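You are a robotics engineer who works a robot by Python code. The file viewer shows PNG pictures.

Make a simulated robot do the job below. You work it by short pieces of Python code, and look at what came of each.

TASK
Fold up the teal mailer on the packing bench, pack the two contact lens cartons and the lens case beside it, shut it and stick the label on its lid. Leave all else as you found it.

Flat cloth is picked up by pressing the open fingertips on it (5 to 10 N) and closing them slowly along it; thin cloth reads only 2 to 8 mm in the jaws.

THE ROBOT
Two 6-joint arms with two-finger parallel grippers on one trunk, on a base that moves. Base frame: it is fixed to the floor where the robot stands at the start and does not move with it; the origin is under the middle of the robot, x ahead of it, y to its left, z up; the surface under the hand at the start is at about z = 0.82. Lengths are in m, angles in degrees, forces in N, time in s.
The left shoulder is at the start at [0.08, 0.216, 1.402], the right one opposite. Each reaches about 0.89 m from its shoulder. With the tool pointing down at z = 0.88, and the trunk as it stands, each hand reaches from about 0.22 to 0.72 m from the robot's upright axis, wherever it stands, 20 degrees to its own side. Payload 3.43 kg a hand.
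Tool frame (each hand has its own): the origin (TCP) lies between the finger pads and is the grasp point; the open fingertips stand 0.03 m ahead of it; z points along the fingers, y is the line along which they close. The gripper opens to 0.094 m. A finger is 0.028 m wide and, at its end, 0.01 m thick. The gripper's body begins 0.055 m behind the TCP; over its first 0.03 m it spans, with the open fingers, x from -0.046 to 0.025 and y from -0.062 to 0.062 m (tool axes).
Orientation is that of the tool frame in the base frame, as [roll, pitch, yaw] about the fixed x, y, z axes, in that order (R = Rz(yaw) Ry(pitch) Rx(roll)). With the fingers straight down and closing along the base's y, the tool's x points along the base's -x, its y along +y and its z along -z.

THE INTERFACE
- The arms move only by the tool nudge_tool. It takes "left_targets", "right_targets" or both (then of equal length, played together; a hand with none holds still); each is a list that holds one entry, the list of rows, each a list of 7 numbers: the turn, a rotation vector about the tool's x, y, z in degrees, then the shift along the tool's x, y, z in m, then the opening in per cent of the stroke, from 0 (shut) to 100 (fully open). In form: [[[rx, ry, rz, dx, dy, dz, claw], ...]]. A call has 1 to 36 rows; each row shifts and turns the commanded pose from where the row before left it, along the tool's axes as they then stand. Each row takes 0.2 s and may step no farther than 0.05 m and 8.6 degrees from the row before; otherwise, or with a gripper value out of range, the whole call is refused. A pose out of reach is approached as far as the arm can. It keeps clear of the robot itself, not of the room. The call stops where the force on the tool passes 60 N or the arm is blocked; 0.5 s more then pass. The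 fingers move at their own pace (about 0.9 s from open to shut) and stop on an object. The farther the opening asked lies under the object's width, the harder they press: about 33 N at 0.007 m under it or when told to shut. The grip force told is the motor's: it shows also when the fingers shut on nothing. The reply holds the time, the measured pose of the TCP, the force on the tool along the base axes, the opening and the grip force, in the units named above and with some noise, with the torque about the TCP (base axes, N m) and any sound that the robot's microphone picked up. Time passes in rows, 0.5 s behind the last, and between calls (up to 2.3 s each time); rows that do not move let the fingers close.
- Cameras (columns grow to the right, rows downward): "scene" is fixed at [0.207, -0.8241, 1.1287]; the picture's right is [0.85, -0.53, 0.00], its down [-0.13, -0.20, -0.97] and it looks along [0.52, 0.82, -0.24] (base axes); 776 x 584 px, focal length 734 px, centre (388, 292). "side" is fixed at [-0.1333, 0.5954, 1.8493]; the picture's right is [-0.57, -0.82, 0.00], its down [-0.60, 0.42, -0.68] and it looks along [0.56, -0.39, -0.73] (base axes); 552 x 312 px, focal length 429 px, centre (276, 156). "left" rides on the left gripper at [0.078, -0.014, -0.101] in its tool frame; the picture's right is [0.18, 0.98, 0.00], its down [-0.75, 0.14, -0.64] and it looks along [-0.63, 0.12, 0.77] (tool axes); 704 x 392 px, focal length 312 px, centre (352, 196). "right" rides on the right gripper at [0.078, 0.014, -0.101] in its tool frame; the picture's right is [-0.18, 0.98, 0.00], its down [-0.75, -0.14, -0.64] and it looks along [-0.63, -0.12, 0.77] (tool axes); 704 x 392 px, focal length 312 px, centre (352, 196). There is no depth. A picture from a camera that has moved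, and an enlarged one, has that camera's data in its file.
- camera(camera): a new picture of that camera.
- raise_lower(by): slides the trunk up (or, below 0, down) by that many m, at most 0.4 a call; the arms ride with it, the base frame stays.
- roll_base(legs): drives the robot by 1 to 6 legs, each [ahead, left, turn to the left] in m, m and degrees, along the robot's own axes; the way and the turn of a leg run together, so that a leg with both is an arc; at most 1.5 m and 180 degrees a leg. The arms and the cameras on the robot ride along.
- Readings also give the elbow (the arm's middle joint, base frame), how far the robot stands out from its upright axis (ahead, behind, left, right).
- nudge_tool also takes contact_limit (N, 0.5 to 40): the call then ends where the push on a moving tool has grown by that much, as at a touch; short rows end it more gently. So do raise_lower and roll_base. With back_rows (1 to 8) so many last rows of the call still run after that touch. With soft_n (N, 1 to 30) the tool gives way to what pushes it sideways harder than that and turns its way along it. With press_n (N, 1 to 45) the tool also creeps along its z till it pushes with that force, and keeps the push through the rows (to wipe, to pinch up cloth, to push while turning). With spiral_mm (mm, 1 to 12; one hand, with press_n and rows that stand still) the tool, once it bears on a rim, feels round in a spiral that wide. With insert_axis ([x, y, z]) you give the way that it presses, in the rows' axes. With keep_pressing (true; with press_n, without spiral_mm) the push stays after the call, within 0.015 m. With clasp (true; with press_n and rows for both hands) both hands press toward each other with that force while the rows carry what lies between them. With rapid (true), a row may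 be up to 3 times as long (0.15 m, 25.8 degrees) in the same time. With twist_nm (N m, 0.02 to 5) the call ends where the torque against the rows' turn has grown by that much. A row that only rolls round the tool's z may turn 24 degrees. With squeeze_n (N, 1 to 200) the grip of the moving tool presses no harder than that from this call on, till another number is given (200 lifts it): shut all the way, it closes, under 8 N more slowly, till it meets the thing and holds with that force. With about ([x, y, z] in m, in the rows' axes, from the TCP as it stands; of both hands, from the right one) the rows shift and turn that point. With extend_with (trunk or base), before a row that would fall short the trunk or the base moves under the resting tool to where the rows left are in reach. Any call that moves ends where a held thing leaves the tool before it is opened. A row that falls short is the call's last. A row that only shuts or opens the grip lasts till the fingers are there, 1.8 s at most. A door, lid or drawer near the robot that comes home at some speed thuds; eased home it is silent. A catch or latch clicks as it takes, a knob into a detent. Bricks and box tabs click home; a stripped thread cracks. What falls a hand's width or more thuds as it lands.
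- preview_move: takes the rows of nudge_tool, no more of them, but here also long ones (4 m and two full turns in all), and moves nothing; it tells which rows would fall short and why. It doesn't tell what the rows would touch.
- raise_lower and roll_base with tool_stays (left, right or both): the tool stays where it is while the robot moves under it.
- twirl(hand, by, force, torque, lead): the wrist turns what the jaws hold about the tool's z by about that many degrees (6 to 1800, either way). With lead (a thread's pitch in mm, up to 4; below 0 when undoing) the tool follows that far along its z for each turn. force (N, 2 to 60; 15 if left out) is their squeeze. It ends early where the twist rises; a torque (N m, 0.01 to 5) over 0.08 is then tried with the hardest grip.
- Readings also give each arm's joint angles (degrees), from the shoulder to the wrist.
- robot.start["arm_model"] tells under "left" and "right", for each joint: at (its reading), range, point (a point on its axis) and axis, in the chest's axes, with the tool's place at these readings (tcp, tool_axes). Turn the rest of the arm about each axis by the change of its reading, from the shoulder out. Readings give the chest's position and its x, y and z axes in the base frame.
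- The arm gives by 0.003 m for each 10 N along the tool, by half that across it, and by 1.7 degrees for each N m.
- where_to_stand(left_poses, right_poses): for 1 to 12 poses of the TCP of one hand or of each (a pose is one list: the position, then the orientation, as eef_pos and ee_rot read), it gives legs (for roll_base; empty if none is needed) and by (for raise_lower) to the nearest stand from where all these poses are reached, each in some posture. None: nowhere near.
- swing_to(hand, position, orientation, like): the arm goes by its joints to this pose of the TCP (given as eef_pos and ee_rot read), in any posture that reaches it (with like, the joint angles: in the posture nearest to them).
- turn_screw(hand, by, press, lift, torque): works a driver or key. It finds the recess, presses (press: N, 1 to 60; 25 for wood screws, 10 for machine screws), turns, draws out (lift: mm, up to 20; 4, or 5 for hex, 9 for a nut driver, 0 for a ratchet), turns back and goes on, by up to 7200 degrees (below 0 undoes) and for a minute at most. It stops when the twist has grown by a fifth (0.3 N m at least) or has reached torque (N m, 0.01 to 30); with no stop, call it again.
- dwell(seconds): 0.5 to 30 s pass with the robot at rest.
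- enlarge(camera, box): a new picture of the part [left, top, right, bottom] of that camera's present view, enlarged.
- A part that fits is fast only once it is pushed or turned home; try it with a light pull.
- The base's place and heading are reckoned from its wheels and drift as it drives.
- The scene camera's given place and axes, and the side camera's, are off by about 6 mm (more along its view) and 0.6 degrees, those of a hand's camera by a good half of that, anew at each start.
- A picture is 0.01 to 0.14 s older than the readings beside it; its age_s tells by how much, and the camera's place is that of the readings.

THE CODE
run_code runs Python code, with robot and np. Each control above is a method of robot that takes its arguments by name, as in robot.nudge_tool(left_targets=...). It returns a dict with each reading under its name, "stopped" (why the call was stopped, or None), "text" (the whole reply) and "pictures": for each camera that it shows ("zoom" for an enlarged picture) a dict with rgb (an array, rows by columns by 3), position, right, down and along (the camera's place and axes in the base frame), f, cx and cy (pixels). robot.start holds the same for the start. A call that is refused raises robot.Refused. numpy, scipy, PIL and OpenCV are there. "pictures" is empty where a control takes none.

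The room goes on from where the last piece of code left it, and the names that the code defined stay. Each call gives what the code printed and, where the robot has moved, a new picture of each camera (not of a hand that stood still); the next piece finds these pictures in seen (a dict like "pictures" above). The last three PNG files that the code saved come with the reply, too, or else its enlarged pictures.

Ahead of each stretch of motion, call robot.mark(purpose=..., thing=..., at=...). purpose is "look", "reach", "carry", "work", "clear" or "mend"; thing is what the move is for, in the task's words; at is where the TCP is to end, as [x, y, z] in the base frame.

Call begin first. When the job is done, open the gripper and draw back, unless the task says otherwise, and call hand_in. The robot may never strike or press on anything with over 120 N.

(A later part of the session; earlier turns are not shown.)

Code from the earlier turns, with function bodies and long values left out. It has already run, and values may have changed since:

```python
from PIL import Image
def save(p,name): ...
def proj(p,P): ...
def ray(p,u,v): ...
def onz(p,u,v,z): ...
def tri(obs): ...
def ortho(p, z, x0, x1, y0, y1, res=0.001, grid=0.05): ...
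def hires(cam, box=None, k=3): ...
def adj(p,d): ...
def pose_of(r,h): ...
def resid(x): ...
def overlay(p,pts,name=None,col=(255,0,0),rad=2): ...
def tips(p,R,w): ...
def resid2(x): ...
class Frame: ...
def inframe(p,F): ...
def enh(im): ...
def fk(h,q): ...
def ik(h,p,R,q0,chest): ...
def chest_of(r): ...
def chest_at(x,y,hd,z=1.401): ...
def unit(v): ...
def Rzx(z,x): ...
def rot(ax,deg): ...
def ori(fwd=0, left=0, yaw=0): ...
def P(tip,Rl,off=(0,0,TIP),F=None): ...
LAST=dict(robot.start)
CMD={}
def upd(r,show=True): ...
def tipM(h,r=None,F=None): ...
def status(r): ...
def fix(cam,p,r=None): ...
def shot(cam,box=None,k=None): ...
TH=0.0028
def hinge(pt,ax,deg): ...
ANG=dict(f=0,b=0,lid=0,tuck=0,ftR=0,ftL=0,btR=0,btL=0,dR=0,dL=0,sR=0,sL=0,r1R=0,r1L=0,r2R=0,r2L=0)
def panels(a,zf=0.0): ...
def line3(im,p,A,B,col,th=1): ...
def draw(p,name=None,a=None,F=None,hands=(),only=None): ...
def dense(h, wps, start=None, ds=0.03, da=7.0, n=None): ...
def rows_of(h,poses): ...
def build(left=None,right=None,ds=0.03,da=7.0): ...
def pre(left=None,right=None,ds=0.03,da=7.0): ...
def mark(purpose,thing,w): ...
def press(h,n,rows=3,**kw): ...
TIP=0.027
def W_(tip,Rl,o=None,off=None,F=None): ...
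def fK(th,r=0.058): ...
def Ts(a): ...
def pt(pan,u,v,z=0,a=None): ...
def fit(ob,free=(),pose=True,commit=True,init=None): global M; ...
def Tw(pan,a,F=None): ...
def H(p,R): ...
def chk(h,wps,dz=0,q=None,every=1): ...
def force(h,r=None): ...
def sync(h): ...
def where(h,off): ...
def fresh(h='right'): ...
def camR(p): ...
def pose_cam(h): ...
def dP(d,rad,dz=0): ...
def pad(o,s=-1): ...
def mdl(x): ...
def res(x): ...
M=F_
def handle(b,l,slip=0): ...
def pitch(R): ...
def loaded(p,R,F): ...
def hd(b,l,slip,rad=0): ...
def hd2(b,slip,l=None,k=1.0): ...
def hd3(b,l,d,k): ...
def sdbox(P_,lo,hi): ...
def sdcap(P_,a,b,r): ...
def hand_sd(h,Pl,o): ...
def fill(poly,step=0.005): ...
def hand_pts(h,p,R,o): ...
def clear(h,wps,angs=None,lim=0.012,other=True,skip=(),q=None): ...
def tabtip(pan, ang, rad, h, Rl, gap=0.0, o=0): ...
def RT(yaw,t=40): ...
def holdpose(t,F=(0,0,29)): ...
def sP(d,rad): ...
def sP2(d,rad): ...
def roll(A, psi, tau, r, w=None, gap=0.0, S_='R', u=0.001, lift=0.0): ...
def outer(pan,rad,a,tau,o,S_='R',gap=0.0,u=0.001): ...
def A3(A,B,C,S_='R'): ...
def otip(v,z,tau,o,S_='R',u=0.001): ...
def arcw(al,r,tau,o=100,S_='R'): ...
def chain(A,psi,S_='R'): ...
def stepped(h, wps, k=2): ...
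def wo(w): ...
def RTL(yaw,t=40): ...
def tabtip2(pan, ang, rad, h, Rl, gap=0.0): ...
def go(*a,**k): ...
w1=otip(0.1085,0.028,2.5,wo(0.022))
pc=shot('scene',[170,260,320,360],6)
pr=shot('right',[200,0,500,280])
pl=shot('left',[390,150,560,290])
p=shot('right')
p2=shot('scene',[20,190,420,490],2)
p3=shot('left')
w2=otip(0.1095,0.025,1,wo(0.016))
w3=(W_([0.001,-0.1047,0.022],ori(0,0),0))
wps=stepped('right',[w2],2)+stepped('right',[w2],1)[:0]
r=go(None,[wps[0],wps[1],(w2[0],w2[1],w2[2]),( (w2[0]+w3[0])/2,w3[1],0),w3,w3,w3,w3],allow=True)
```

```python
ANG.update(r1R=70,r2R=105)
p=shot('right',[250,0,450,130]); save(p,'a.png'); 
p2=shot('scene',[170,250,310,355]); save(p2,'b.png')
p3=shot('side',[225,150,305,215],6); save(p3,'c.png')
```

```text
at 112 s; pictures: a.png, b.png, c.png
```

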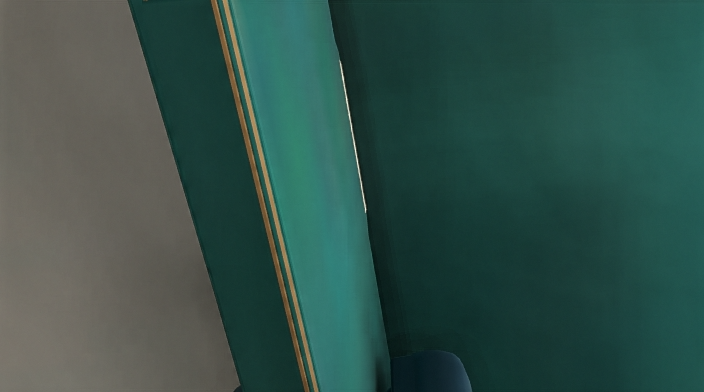

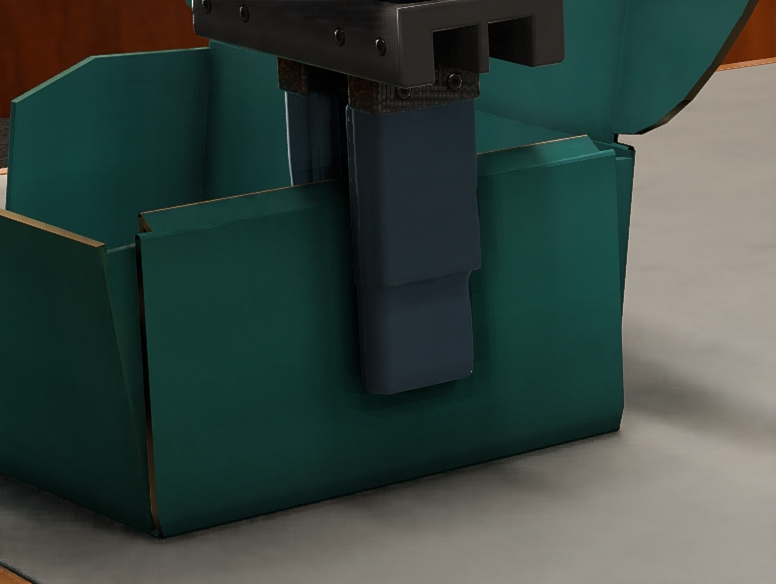

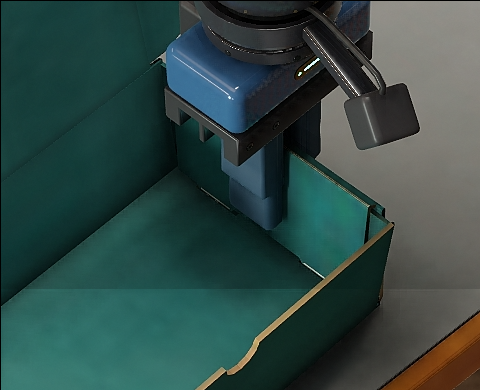

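```python
pr=shot('right',[270,0,390,70]); save(pr,'a.png')
ps=shot('side',[255,170,310,205]); save(ps,'b.png')
a=dict(ANG,r1R=50,r2R=125,sR=90)
draw(p2,'c.png',a,hands=['right'])
```

```text
at 112 s; pictures: a.png, b.png, c.png
```

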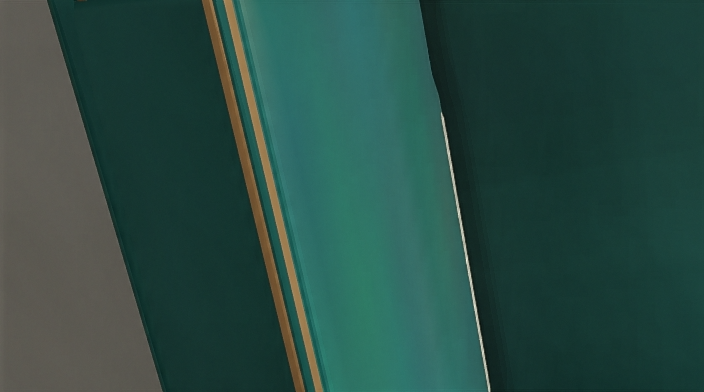

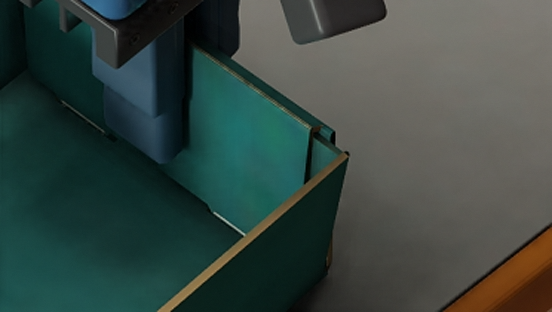

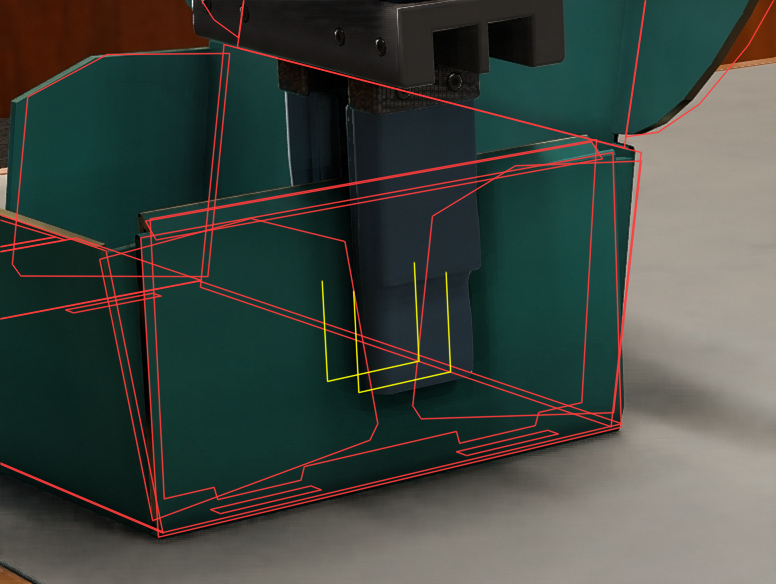

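```python
ob=[(ps,'r2R',(-0.066,-0.189,-TH),(311,130)),(ps,'r2R',(-0.024,-0.2655,-TH),(213,212)),(ps,'r2R',(-0.023,-0.262,-TH),(208,205)),
(p2,'sR',(-0.0698,-0.183,-TH),(142,236)),(p2,'sR',(-0.0698,-0.1075,-TH),(163,533)),(p2,'sR',(0.0698,-0.183,-TH),(615,152)),(p2,'sR',(0.0698,-0.1075,-TH),(621,425)),
(p2,'r2R',(-0.066,-0.189,-TH),(140,213)),(p2,'r2R',(0.066,-0.189,-TH),(583,135)),
(p2,'f',(-0.143,-0.1045,0),(106,243)),(p2,'b',(0.1435,-0.1045,-TH),(635,148))]
F,a=fit(ob,free=['sR','r1R','r2R','f','b'],init=dict(r1R=45,r2R=130),commit=False)
print(pt('r2R',-0.036,-0.2655,-TH/2,a)*1000, pt('r2R',0,-0.189,-TH/2,a)*1000)
im1=draw(pr,None,a,F,only=['r2R','r1R','sR','slotR-1','slotR1']); im2=draw(ps,None,a,F,only=['r2R','r1R','sR','slotR-1','slotR1','f'])
Image.fromarray(im1).save('a.png'); Image.fromarray(im2).save('b.png'); draw(p2,'c.png',a,F)
```

```text
pose [0.5327 0.2436 0.8253] 13.02 shift [-0.2  3.4  0. ] {'sR': 89.6, 'r1R': 51.3, 'r2R': 127.8, 'f': 82.9, 'b': 82.1}
res mm [-0.3 -0.1 -1.  -0.3  0.1 -0.6  0.2  0.5 -0.9  0.9 -0.5  0.  -0.2  0.3 -0.   0.4  0.3  0.2  0.2  0.9 -0.   0.6]
[ -36.         -101.66018503    1.40406375] [   0.         -103.39332202   77.88442879]
at 112 s; pictures: a.png, b.png, c.png
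```

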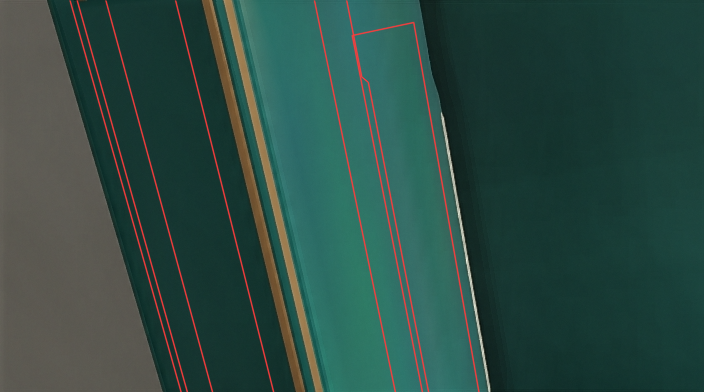

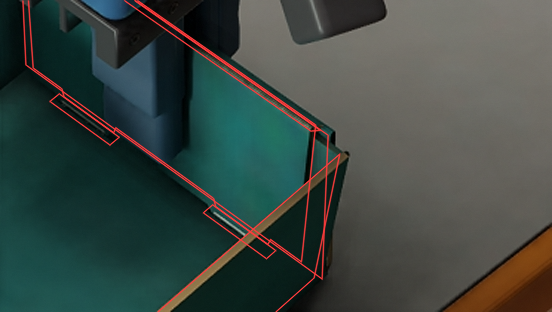

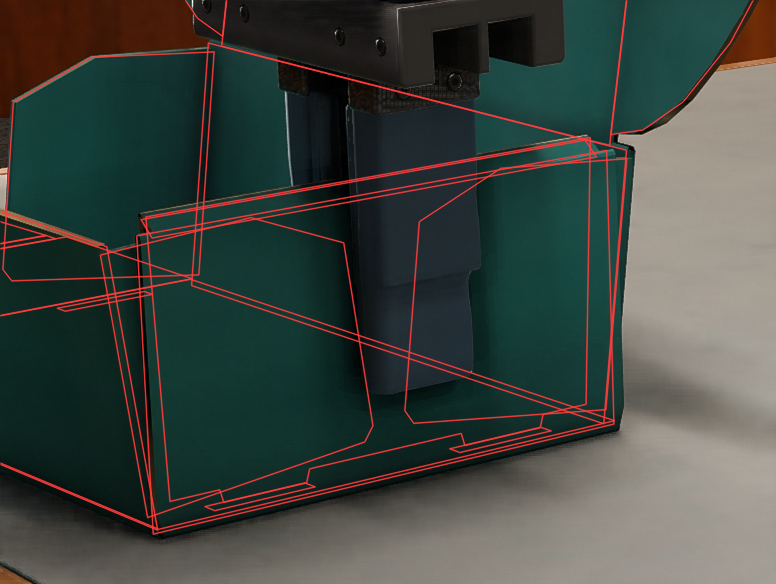

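```python
F,a=fit(ob,free=['sR','r1R','r2R','f','b'],init=dict(r1R=45,r2R=130),commit=True)
mark('work','mailer right side wall',W_([0.001,-0.1045,0.018],ori(0,0),0))
r=press('right',40,rows=6)
print(r['text'])
p=shot('right',[270,0,390,70]); save(p,'a.png')
p2=shot('scene',[170,250,310,355]); draw(p2,'b.png')
```

```text
pose [0.5327 0.2436 0.8253] 13.02 shift [-0.2  3.4  0. ] {'sR': 89.6, 'r1R': 51.3, 'r2R': 127.8, 'f': 82.9, 'b': 82.1}
res mm [-0.3 -0.1 -1.  -0.3  0.1 -0.6  0.2  0.5 -0.9  0.9 -0.5  0.  -0.2  0.3 -0.   0.4  0.3  0.2  0.2  0.9 -0.   0.6]
t 113.8 stopped: None
  left tipM [-95.9 163.2  23.3] rot [179.4, 38.1, 111.9] F(M) [-0.3  0.8 -0.2] w 0.0001 g 25.7 q [  29   -5    0   91   36 -100 -109]
  right tipM [   1.7 -105.    25.4] rot [-179.9, 0.9, -167.2] F(M) [-4.4 -2.7 38.5] w 0.0123 g 28.1 q [-24  11   0  81   0 -92  26]
  >> right joints allow a turn about the tool's z of: [140.0, -190.0]
time: 113.8
left_eef_pos: [0.396, 0.3964, 0.8699]
left_ee_rot: [179.4, 38.1, 111.9]
left_wrist_force: [-0.5, 0.7, -0.2]
left_mean force: [-0.05, 0.12, 0.19]
left_ft_torque: [0.0, -0.01, 0.0]
left_width: 0.0001
left_finger_force: 25.7
left_joint angles: [28.7, -4.8, 0.0, 90.9, 35.8, -99.6, -109.4]
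left_elbow: [0.1247, 0.2985, 1.0884]
right_eef_pos: [0.5576, 0.1417, 0.8777]
right_ee_rot: [-179.9, 0.9, -167.2]
right_wrist_force: [-3.7, -3.6, 38.5]
right_mean force: [-3.93, -2.43, 32.25]
right_ft_torque: [-0.02, -0.04, 0.01]
right_width: 0.0123
right_finger_force: 28.1
right_joint angles: [-24.1, 11.0, 0.0, 81.2, -0.3, -91.7, 26.1]
right_elbow: [0.3087, -0.0592, 1.1035]
right joints allow a turn about the tool's z of: [140.0, -190.0]
trunk travel left (down, up): [-0.785, 0.055]
robot x, y, heading: [0.0963, 0.0635, 14.9]
stands out: [0.515, 0.397, 0.434, 0.374]
chest position: [0.0903, 0.0611, 1.4524]
chest axes: [[0.9668, 0.2555, 0.0039], [-0.2555, 0.9668, 0.0], [-0.0038, -0.001, 1.0]]
at 114 s; pictures: scene, side, a.png, b.png
```

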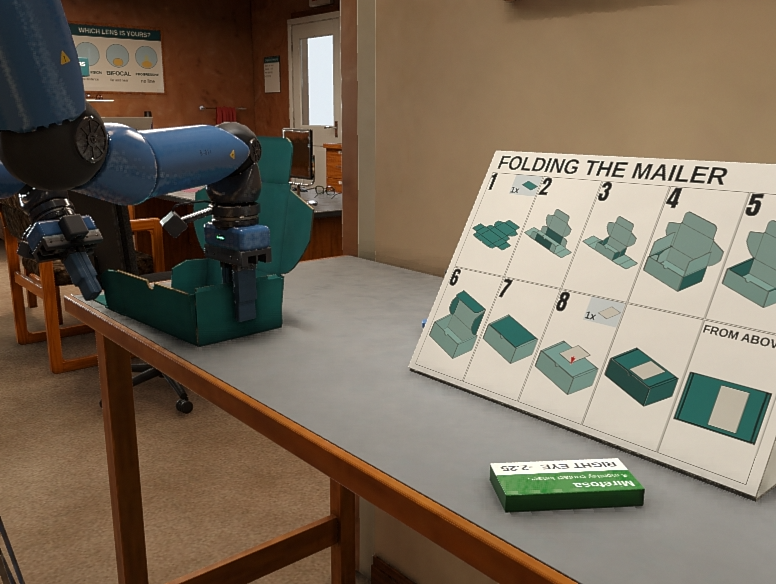

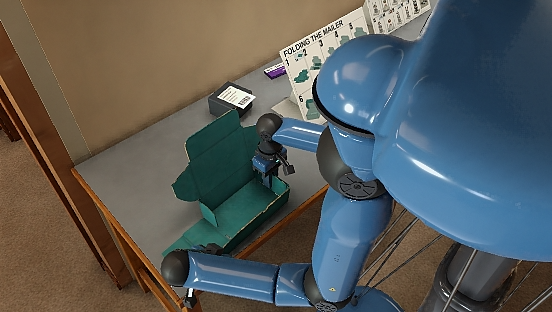

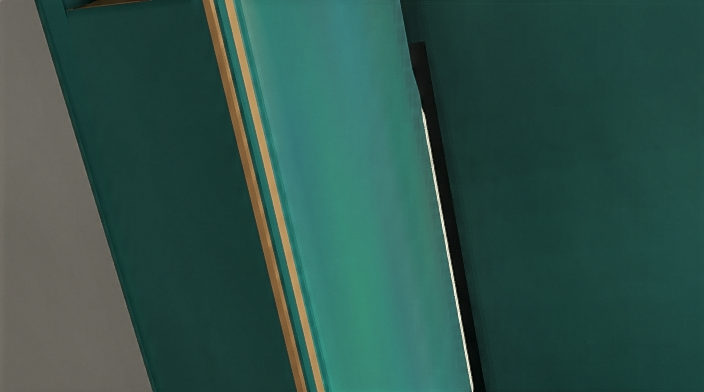

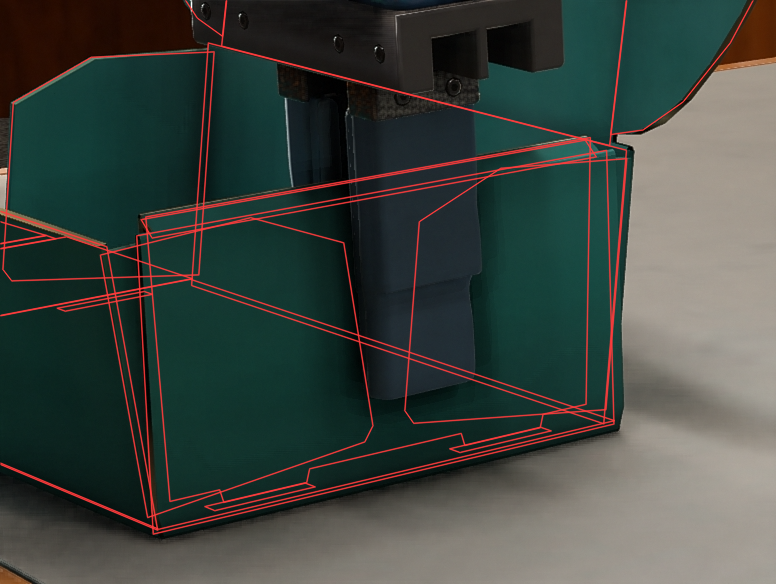

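```python
r=press('right',44,rows=7,squeeze_n=18)
print([l for l in r['text'].split('\n') if not l.startswith(('left','chest'))])
p=shot('right',[270,0,390,70]); save(p,'a.png')
p2=shot('scene',[170,250,310,355]); save(p2,'b.png')
```

```text
t 115.4 stopped: None
  left tipM [-94.9 162.7  25.1] rot [179.5, 38.1, 112.0] F(M) [-0.5  0.3  0.9] w 0.0001 g 25.2 q [  29   -5    0   91   36 -100 -109]
  right tipM [   2.2 -105.     0.1] rot [180.0, 0.9, -167.1] F(M) [-0.3 -2.3 31.4] w 0.013 g 17.8 q [-24  12   0  76   0 -87  26]
  >> right joints allow a turn about the tool's z of: [140.0, -190.0]
['time: 115.4', 'right_eef_pos: [0.5581, 0.1417, 0.8524]', 'right_ee_rot: [180.0, 0.9, -167.1]', 'right_wrist_force: [0.2, -2.3, 31.4]', 'right_mean force: [-2.59, -1.86, 27.88]', 'right_ft_torque: [-0.16, 0.52, 0.08]', 'right_width: 0.013', 'right_finger_force: 17.8', 'right_joint angles: [-24.0, 11.5, 0.0, 76.3, -0.2, -87.2, 25.9]', 'right_elbow: [0.3113, -0.0565, 1.1065]', "right joints allow a turn about the tool's z of: [140.0, -190.0]", 'trunk travel left (down, up): [-0.785, 0.055]', 'robot x, y, heading: [0.0963, 0.0636, 14.9]', 'stands out: [0.516, 0.397, 0.434, 0.374]']
at 115 s; pictures: scene, right, side, a.png, b.png
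```

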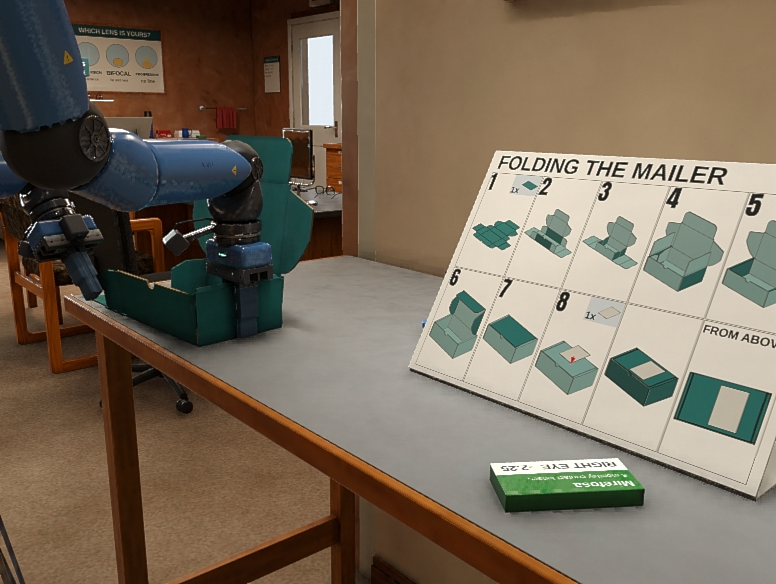

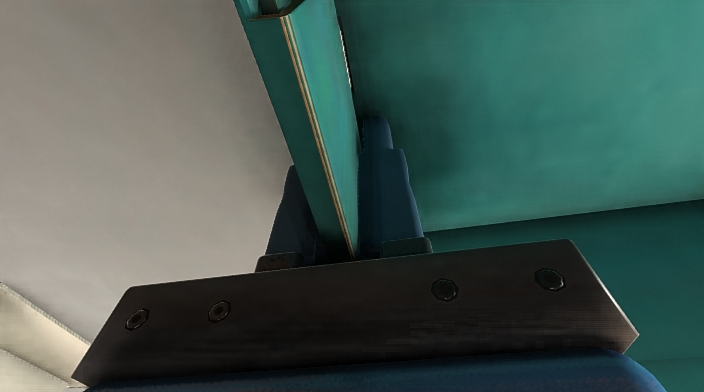

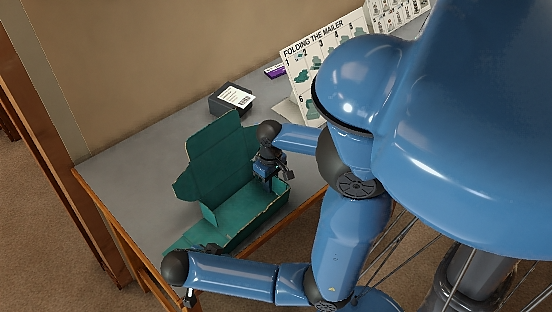

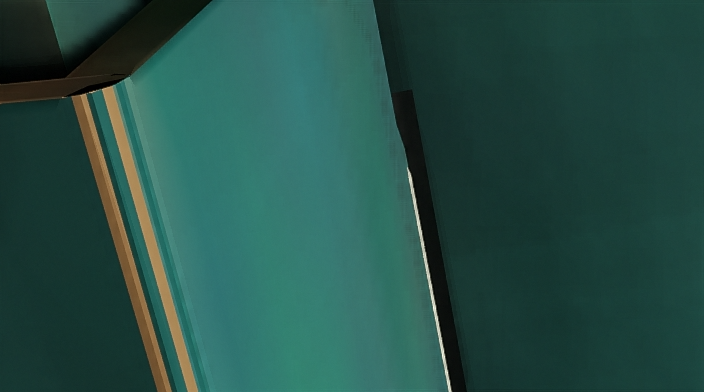

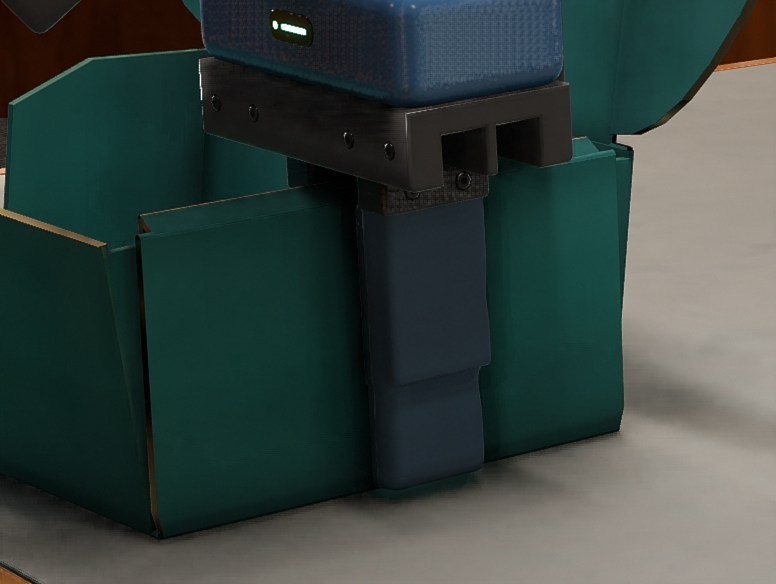

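```python
w=W_([0.002,-0.1030,0.004],ori(0,0),wo(0.022))
mark('work','mailer right side wall',w)
r=go(None,[(w[0],w[1],wo(0.022)),w,w,w],allow=True,squeeze_n=200)
print([l for l in r['text'].split('\n') if not l.startswith(('left','chest'))])
p=shot('right',[270,0,390,70]); save(p,'a.png')
p2=shot('scene',[170,250,310,355]); save(p2,'b.png')
```

```text
right err mm [-3.2 -2.7 -0.1] deg 0.7
t 117.2 stopped: None
  left tipM [-92.1 163.   23.4] rot [179.8, 38.1, 112.2] F(M) [-0.2  0.6 -0.7] w 0.0001 g 25.5 q [  29   -5    0   91   36 -100 -109]
  right tipM [  -1.5 -105.7    3.9] rot [-180.0, -0.7, -167.2] F(M) [ 1.1 -0.8 -0.9] w 0.0207 g 0.6 q [-24  11   0  78   0 -90  26]
  >> right joints allow a turn about the tool's z of: [140.0, -190.0]
['time: 117.2', 'right_eef_pos: [0.5553, 0.1404, 0.8562]', 'right_ee_rot: [-180.0, -0.7, -167.2]', 'right_wrist_force: [1.2, -0.5, -0.9]', 'right_mean force: [-0.01, 0.22, -0.33]', 'right_ft_torque: [0.04, 0.03, -0.03]', 'right_width: 0.0207', 'right_finger_force: 0.6', 'right_joint angles: [-23.9, 11.0, 0.0, 77.9, 0.3, -89.5, 25.9]', 'right_elbow: [0.3105, -0.0588, 1.105]', "right joints allow a turn about the tool's z of: [140.0, -190.0]", 'trunk travel left (down, up): [-0.785, 0.055]', 'robot x, y, heading: [0.0963, 0.0636, 14.9]', 'stands out: [0.517, 0.397, 0.434, 0.374]']
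at 117 s; pictures: scene, right, side, a.png, b.png
```

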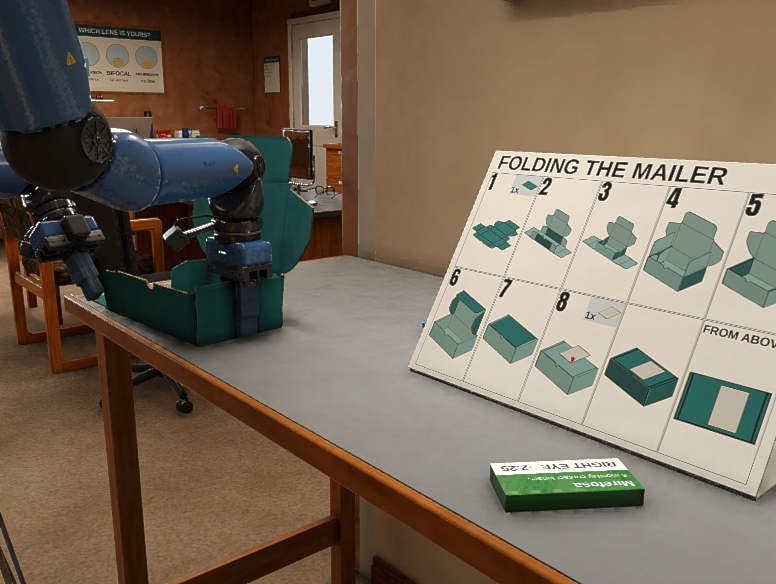

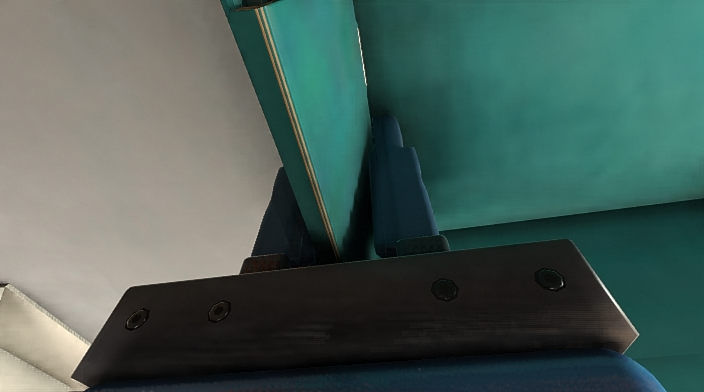

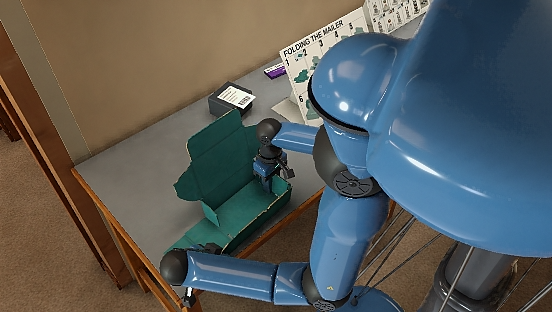

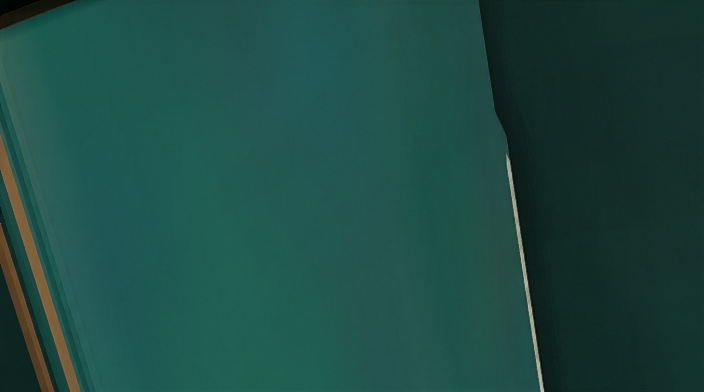

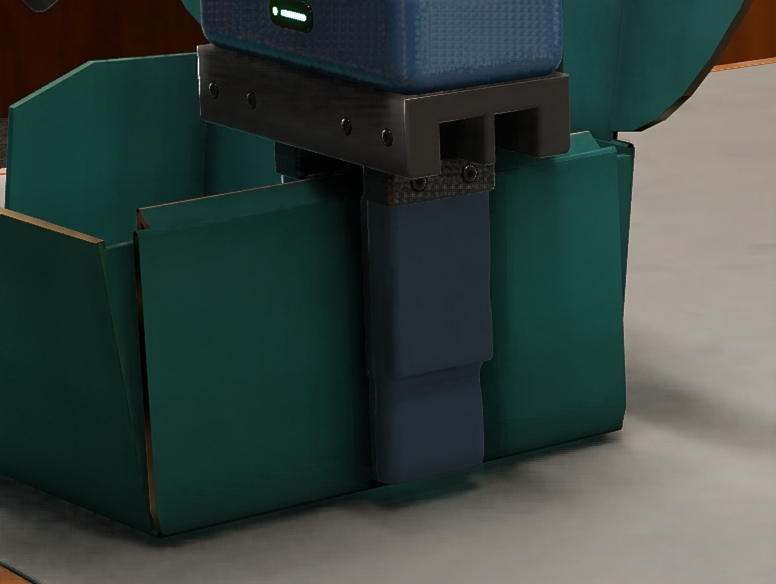

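```python
def palm(u,z,t,o,S_='R',v=0.1045):
    s=-1 if S_=='R' else 1
    return W_([u,s*v,z],ori(t,0),o,(0.025,0,-0.055))
print(np.round(ori(24,0),2))
o1=wo(0.022)
P1=[palm(-0.027,0.086,8,o1),palm(-0.028,0.084,16,o1),palm(-0.028,0.0825,24,o1)]
clear('right',P1,skip=('sR','r1R','r2R','ftR','btR'))
for w in P1: print(np.round(M.l(w[0]+w[1]@[0,0,TIP])*1000,1))
pre(None,P1)
```

```text
[[-0.91  0.    0.41]
 [ 0.    1.    0.  ]
 [-0.41  0.   -0.91]]
0 q [-26   7   0  83  -4 -83  28]  low 13 fing-base 8
1 q [-27   4   0  86  -8 -77  30]  low 15 fing-base 10
2 q [-29   1   0  89 -13 -70  33]  low 19 
[   9.2 -104.5    8.3]
[  18.6 -104.5   12.1]
[  28.2 -104.5   17.8]
6 rows: every row is in reach
at 117 s; pictures: scene, side
```

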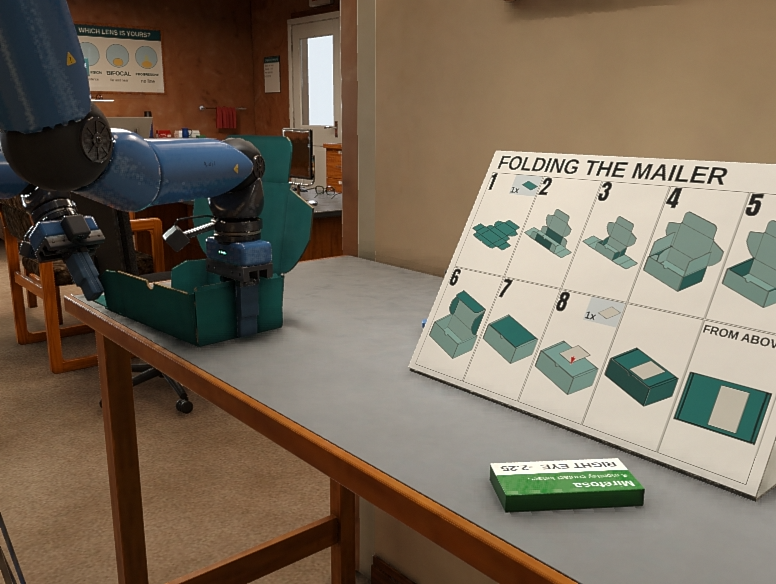

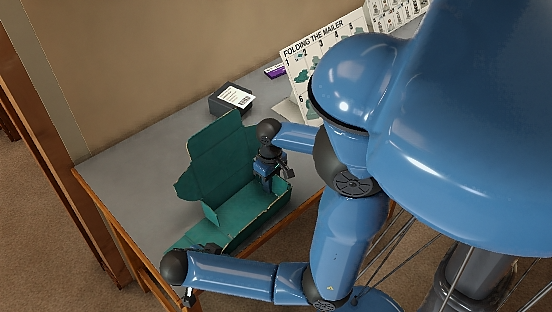

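```python
CMD['right']=pose_of(LAST,'right')
u0=-0.0015
w0=W_([u0,-0.105,-0.002],ori(0,0),o1)
w1=W_([u0-0.014,-0.105,-0.002],ori(7,0),o1,(0.014,0,TIP))
P1=[w0,w1,palm(-0.0364,0.0765,14,o1),palm(-0.0364,0.0765,22,o1)]
mark('work','mailer right side wall',P1[-1])
r=go(None,P1,da=4,allow=True)
w=P1[-1]
r=go(None,[(w[0],w[1],0)]*2,allow=True,squeeze_n=12)
print([l for l in r['text'].split('\n') if not l.startswith(('left','chest'))])
print(where('right',(0.025,0,-0.055)))
p=shot('right'); save(p,'a.png')
p2=shot('scene',[150,240,310,360]); save(p2,'b.png')
```

```text
right err mm [ 0.7  1.5 -0.7] deg 0.3
t 118.9 stopped: None
  left tipM [-92.5 162.9  23.5] rot [179.8, 38.1, 112.2] F(M) [0.5 0.6 0.4] w 0.0001 g 25.8 q [  29   -5    0   91   36 -100 -109]
  right tipM [  18.1 -103.     9.1] rot [180.0, 21.7, -167.0] F(M) [-0.6  0.   1.2] w 0.0211 g 1.5 q [-29   1   0  88 -11 -71  33]
  >> right joints allow a turn about the tool's z of: [140.0, -200.0]
right err mm [ 1.   1.  -0.1] deg 0.6
t 121.0 stopped: None
  left tipM [-92.5 163.   23.3] rot [179.8, 38.1, 112.2] F(M) [ 0.2 -0.5  0.2] w 0.0001 g 26.3 q [  29   -5    0   91   36 -100 -109]
  right tipM [  18.3 -103.5    9.6] rot [-179.9, 21.4, -166.9] F(M) [ 0.  -0.4  0.3] w 0.013 g 9.6 q [-29   2   0  88 -11 -71  32]
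  >> right joints allow a turn about the tool's z of: [140.0, -200.0]
['time: 121.0', 'right_eef_pos: [0.5642, 0.1447, 0.8601]', 'right_ee_rot: [-179.9, 21.4, -166.9]', 'right_wrist_force: [0.1, -0.4, 0.3]', 'right_mean force: [0.09, -0.3, 0.9]', 'right_ft_torque: [-0.02, 0.07, 0.05]', 'right_width: 0.013', 'right_finger_force: 9.6', 'right_joint angles: [-28.8, 1.6, 0.0, 87.5, -11.3, -70.9, 32.5]', 'right_elbow: [0.2645, -0.0925, 1.0911]', "right joints allow a turn about the tool's z of: [140.0, -200.0]", 'trunk travel left (down, up): [-0.785, 0.055]', 'robot x, y, heading: [0.0963, 0.0636, 14.9]', 'stands out: [0.498, 0.397, 0.434, 0.374]']
[ -34.9 -103.5   76.9]
at 121 s; pictures: scene, right, side, a.png, b.png
```

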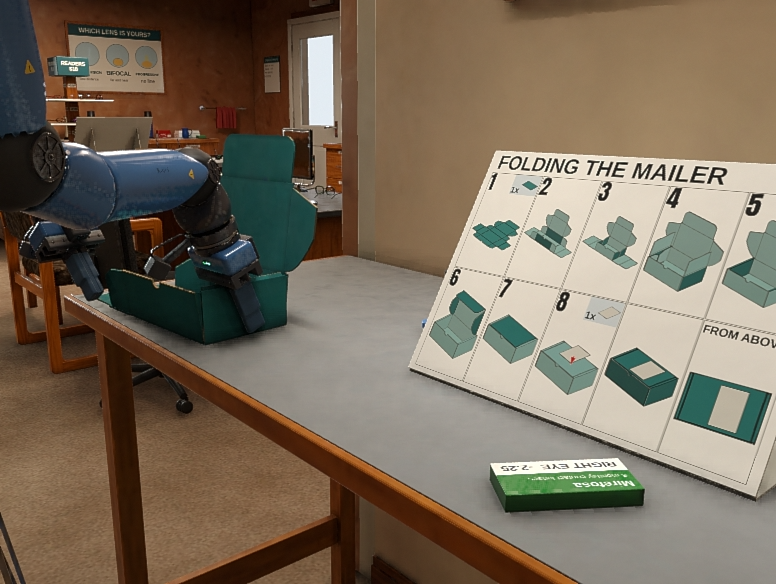

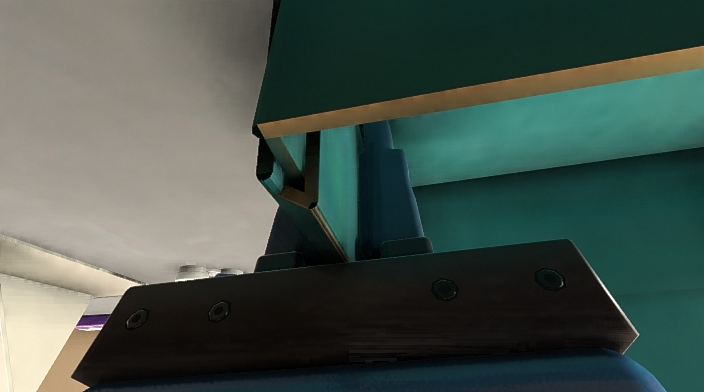

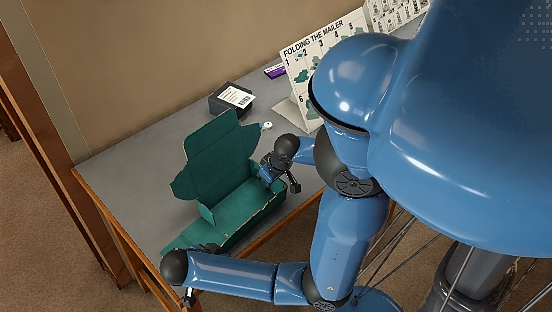

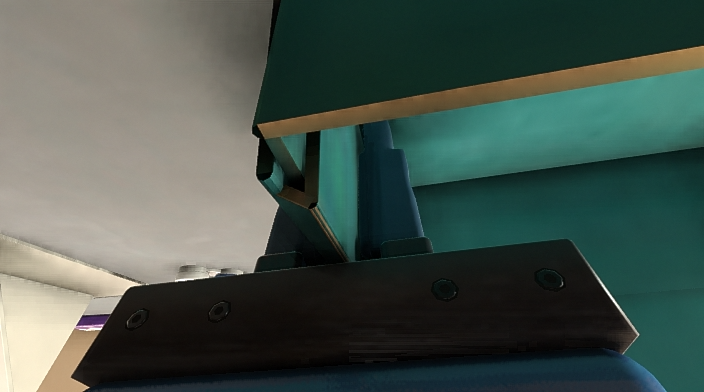

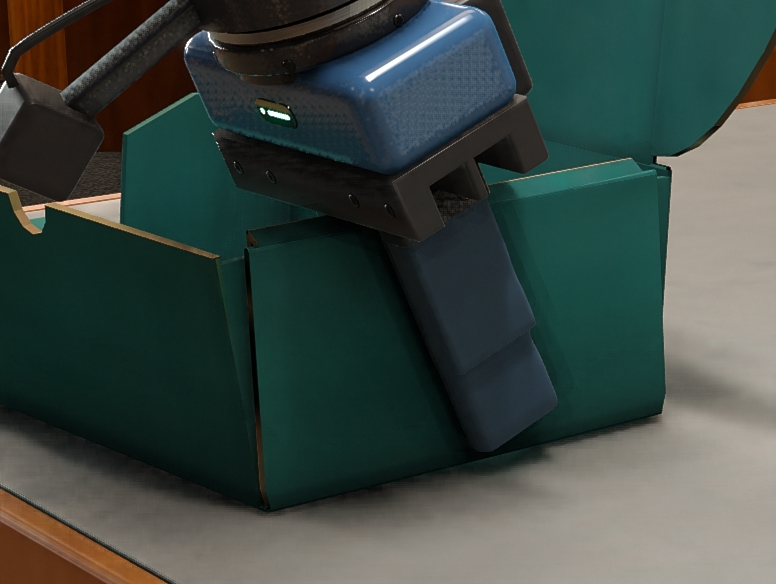

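```python
ax=CMD['right'][1].T@np.array([0,0,-1.0]); print(ax)
r=press('right',35,rows=6,insert_axis=[round(float(x),4) for x in ax])
print([l for l in r['text'].split('\n') if not l.startswith(('left','chest'))])
print(where('right',(0.025,0,-0.055)),where('right',(0.014,0,TIP)))
p=shot('right',[220,110,420,270]); save(p,'a.png')
p2=shot('scene',[150,240,310,360]); save(p2,'b.png')
```

```text
[0.37460659 0.         0.92718385]
t 122.4 stopped: None
  left tipM [-95.  162.6  25.5] rot [179.5, 38.1, 111.9] F(M) [ 0.1 -0.5 -1.3] w 0.0001 g 25.5 q [  29   -5    0   91   36 -100 -109]
  right tipM [  18.6 -104.2    6.5] rot [179.9, 21.5, -167.0] F(M) [-0.7 -5.5 33.8] w 0.0135 g 9.8 q [-29   2   0  86 -11 -70  33]
  >> right joints allow a turn about the tool's z of: [130.0, -200.0]
['time: 122.4', 'right_eef_pos: [0.5647, 0.144, 0.8569]', 'right_ee_rot: [179.9, 21.5, -167.0]', 'right_wrist_force: [0.6, -5.5, 33.8]', 'right_mean force: [0.73, -4.04, 24.2]', 'right_ft_torque: [-0.29, 0.72, -0.08]', 'right_width: 0.0135', 'right_finger_force: 9.8', 'right_joint angles: [-28.7, 2.2, 0.0, 86.0, -11.3, -69.8, 32.7]', 'right_elbow: [0.2638, -0.0909, 1.0949]', "right joints allow a turn about the tool's z of: [130.0, -200.0]", 'trunk travel left (down, up): [-0.785, 0.055]', 'robot x, y, heading: [0.0963, 0.0635, 14.9]', 'stands out: [0.499, 0.397, 0.434, 0.374]']
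[ -34.7 -104.4   73.6] [   5.6 -104.2    1.3]
at 123 s; pictures: scene, right, side, a.png, b.png
```

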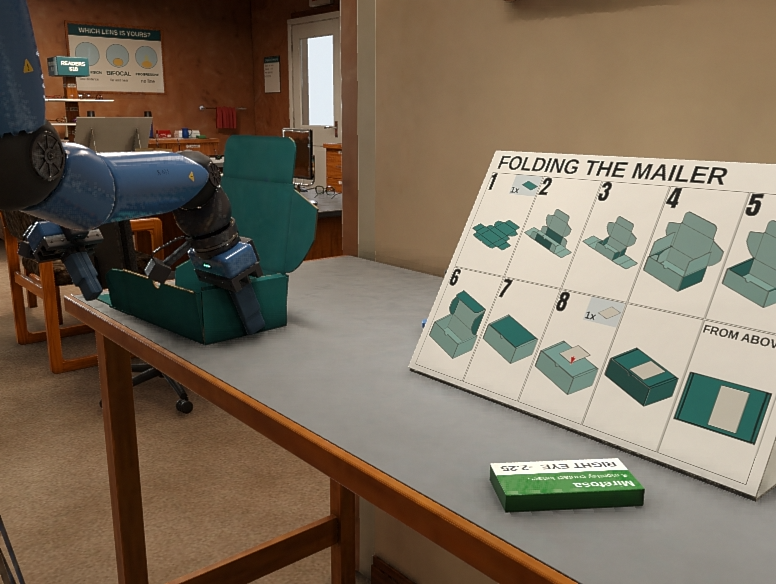

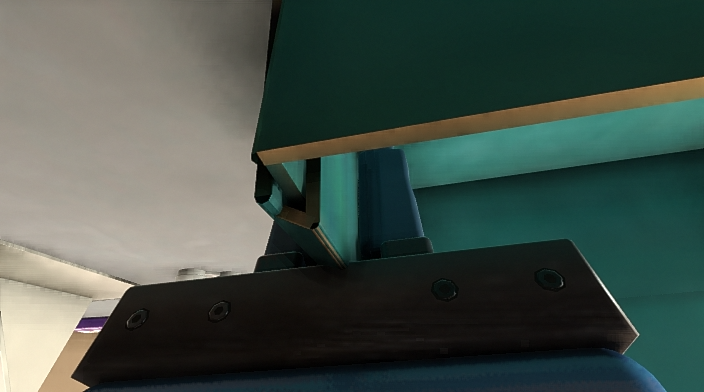

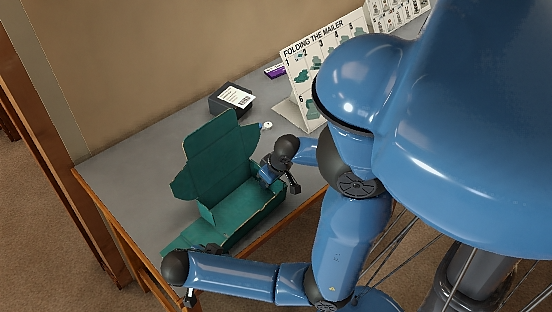

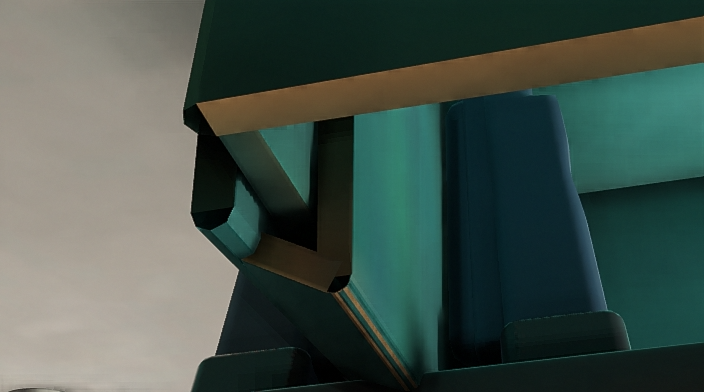

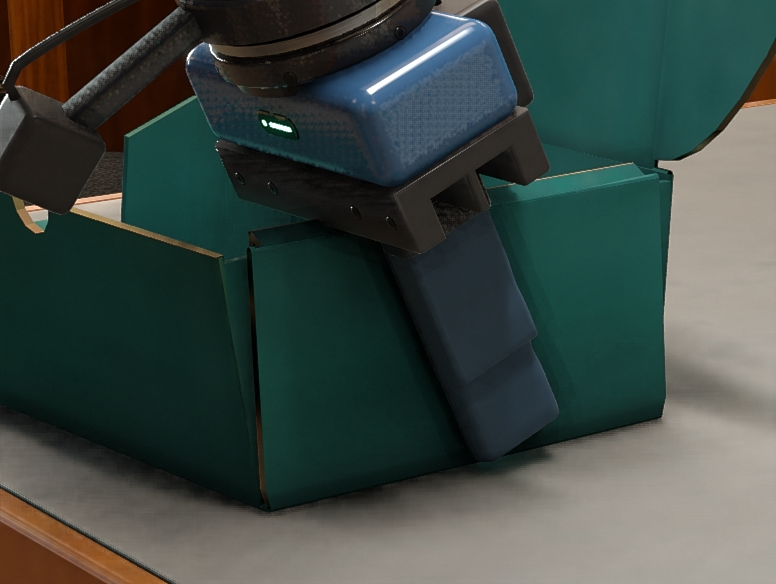

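```python
ax=ori(28,0).T@np.array([0,0,-1.0])
r=robot.nudge_tool(right_targets=[[[0,-2,0,0,0,0,0]]*4+[[0,0,0,0,0,0,0]]*4],press_n=42,about=[0.025,0,-0.055],insert_axis=[round(float(x),4) for x in ax]); upd(r); sync('right')
print([l for l in r['text'].split('\n') if not l.startswith(('left','chest'))])
print(where('right',(0.025,0,-0.055)),where('right',(0.014,0,TIP)))
p=shot('right'); save(p,'a.png')
p2=shot('scene',[150,240,310,360]); save(p2,'b.png')
ps=shot('side',[245,160,300,205]); save(ps,'c.png')
```

```text
t 124.5 stopped: None
  left tipM [-95.2 162.7  25.9] rot [179.5, 38.1, 111.9] F(M) [-1.3  0.  -0.6] w 0.0001 g 25.3 q [  29   -5    0   91   36 -100 -109]
  right tipM [  24.8 -101.3    7.1] rot [179.6, 26.4, -166.2] F(M) [ 1.1 -8.  43.9] w 0.0133 g 11.3 q [-30   1   0  87 -14 -65  34]
  >> right joints allow a turn about the tool's z of: [130.0, -210.0]
['time: 124.5', 'right_eef_pos: [0.568, 0.1475, 0.8566]', 'right_ee_rot: [179.6, 26.4, -166.2]', 'right_wrist_force: [2.9, -7.5, 43.9]', 'right_mean force: [1.15, -6.76, 41.7]', 'right_ft_torque: [-0.67, 2.52, 0.25]', 'right_width: 0.0133', 'right_finger_force: 11.3', 'right_joint angles: [-29.7, 0.6, 0.0, 86.7, -14.2, -64.9, 34.3]', 'right_elbow: [0.2564, -0.0971, 1.0912]', "right joints allow a turn about the tool's z of: [130.0, -210.0]", 'trunk travel left (down, up): [-0.785, 0.055]', 'robot x, y, heading: [0.0963, 0.0636, 14.9]', 'stands out: [0.504, 0.397, 0.434, 0.374]']
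[ -34.1 -102.6   69.4] [  12.2 -101.4    0.9]
at 125 s; pictures: scene, right, side, a.png, b.png, c.png
```

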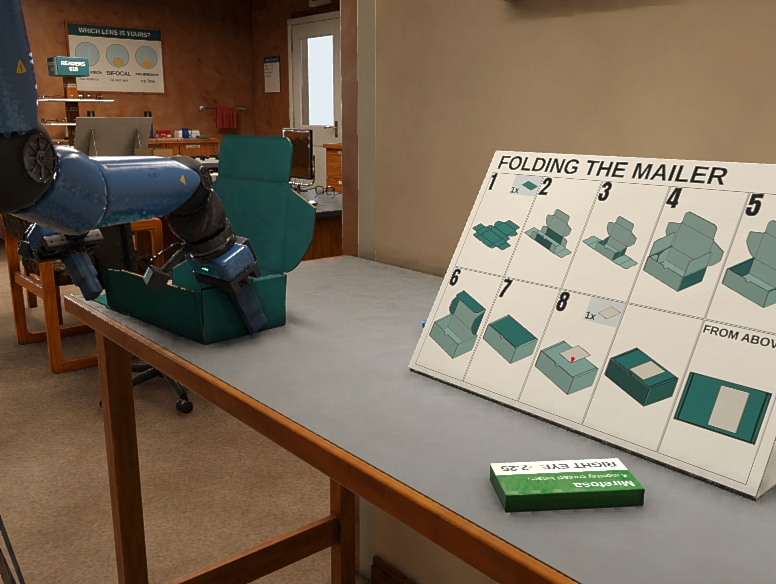

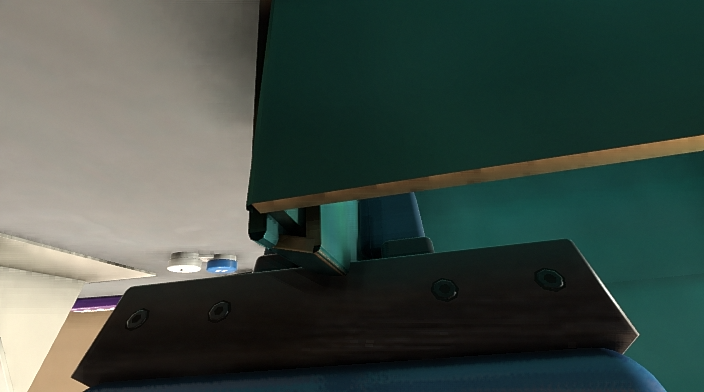

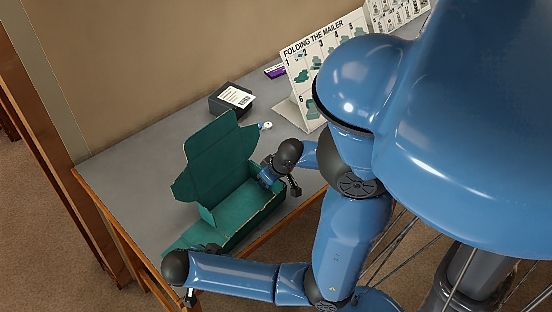

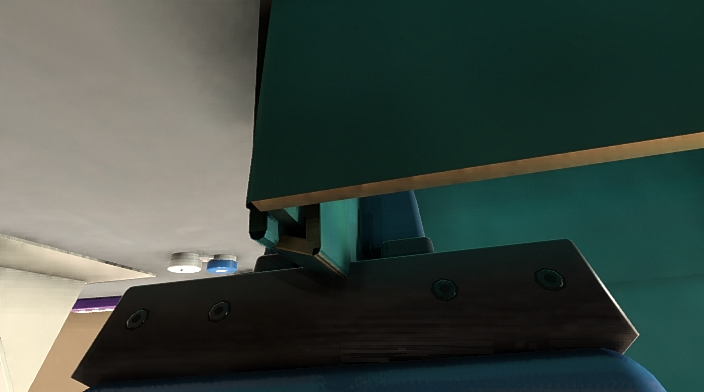

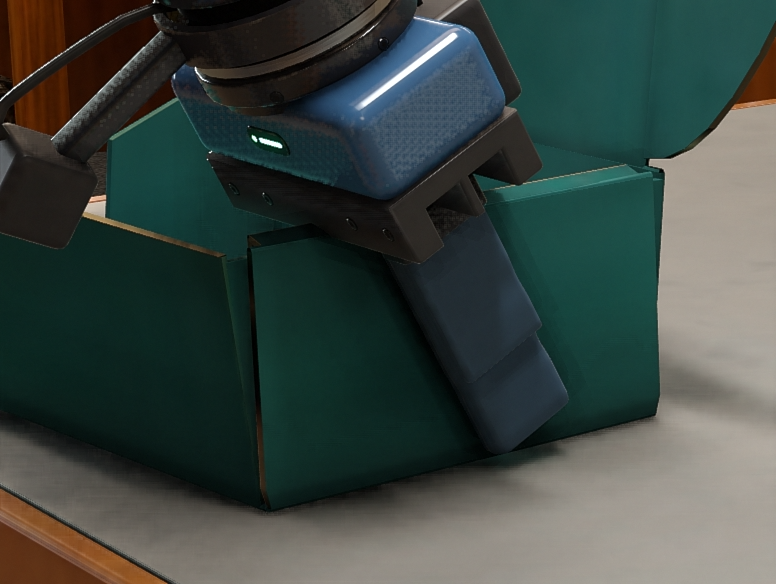

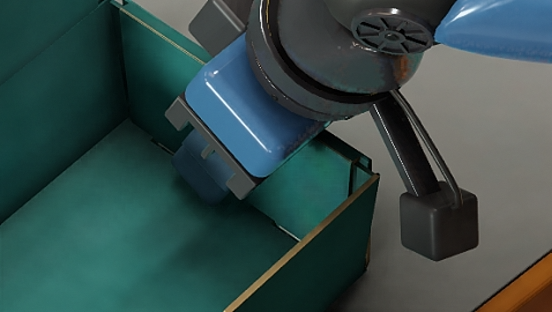

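```python
ps=shot('side',[254,175,284,200]); save(ps,'a.png')
pr=shot('right',[225,185,385,285]); save(pr,'b.png')
p2=shot('scene',[175,272,235,352]); save(p2,'c.png')
```

```text
at 126 s; pictures: a.png, b.png, c.png
```

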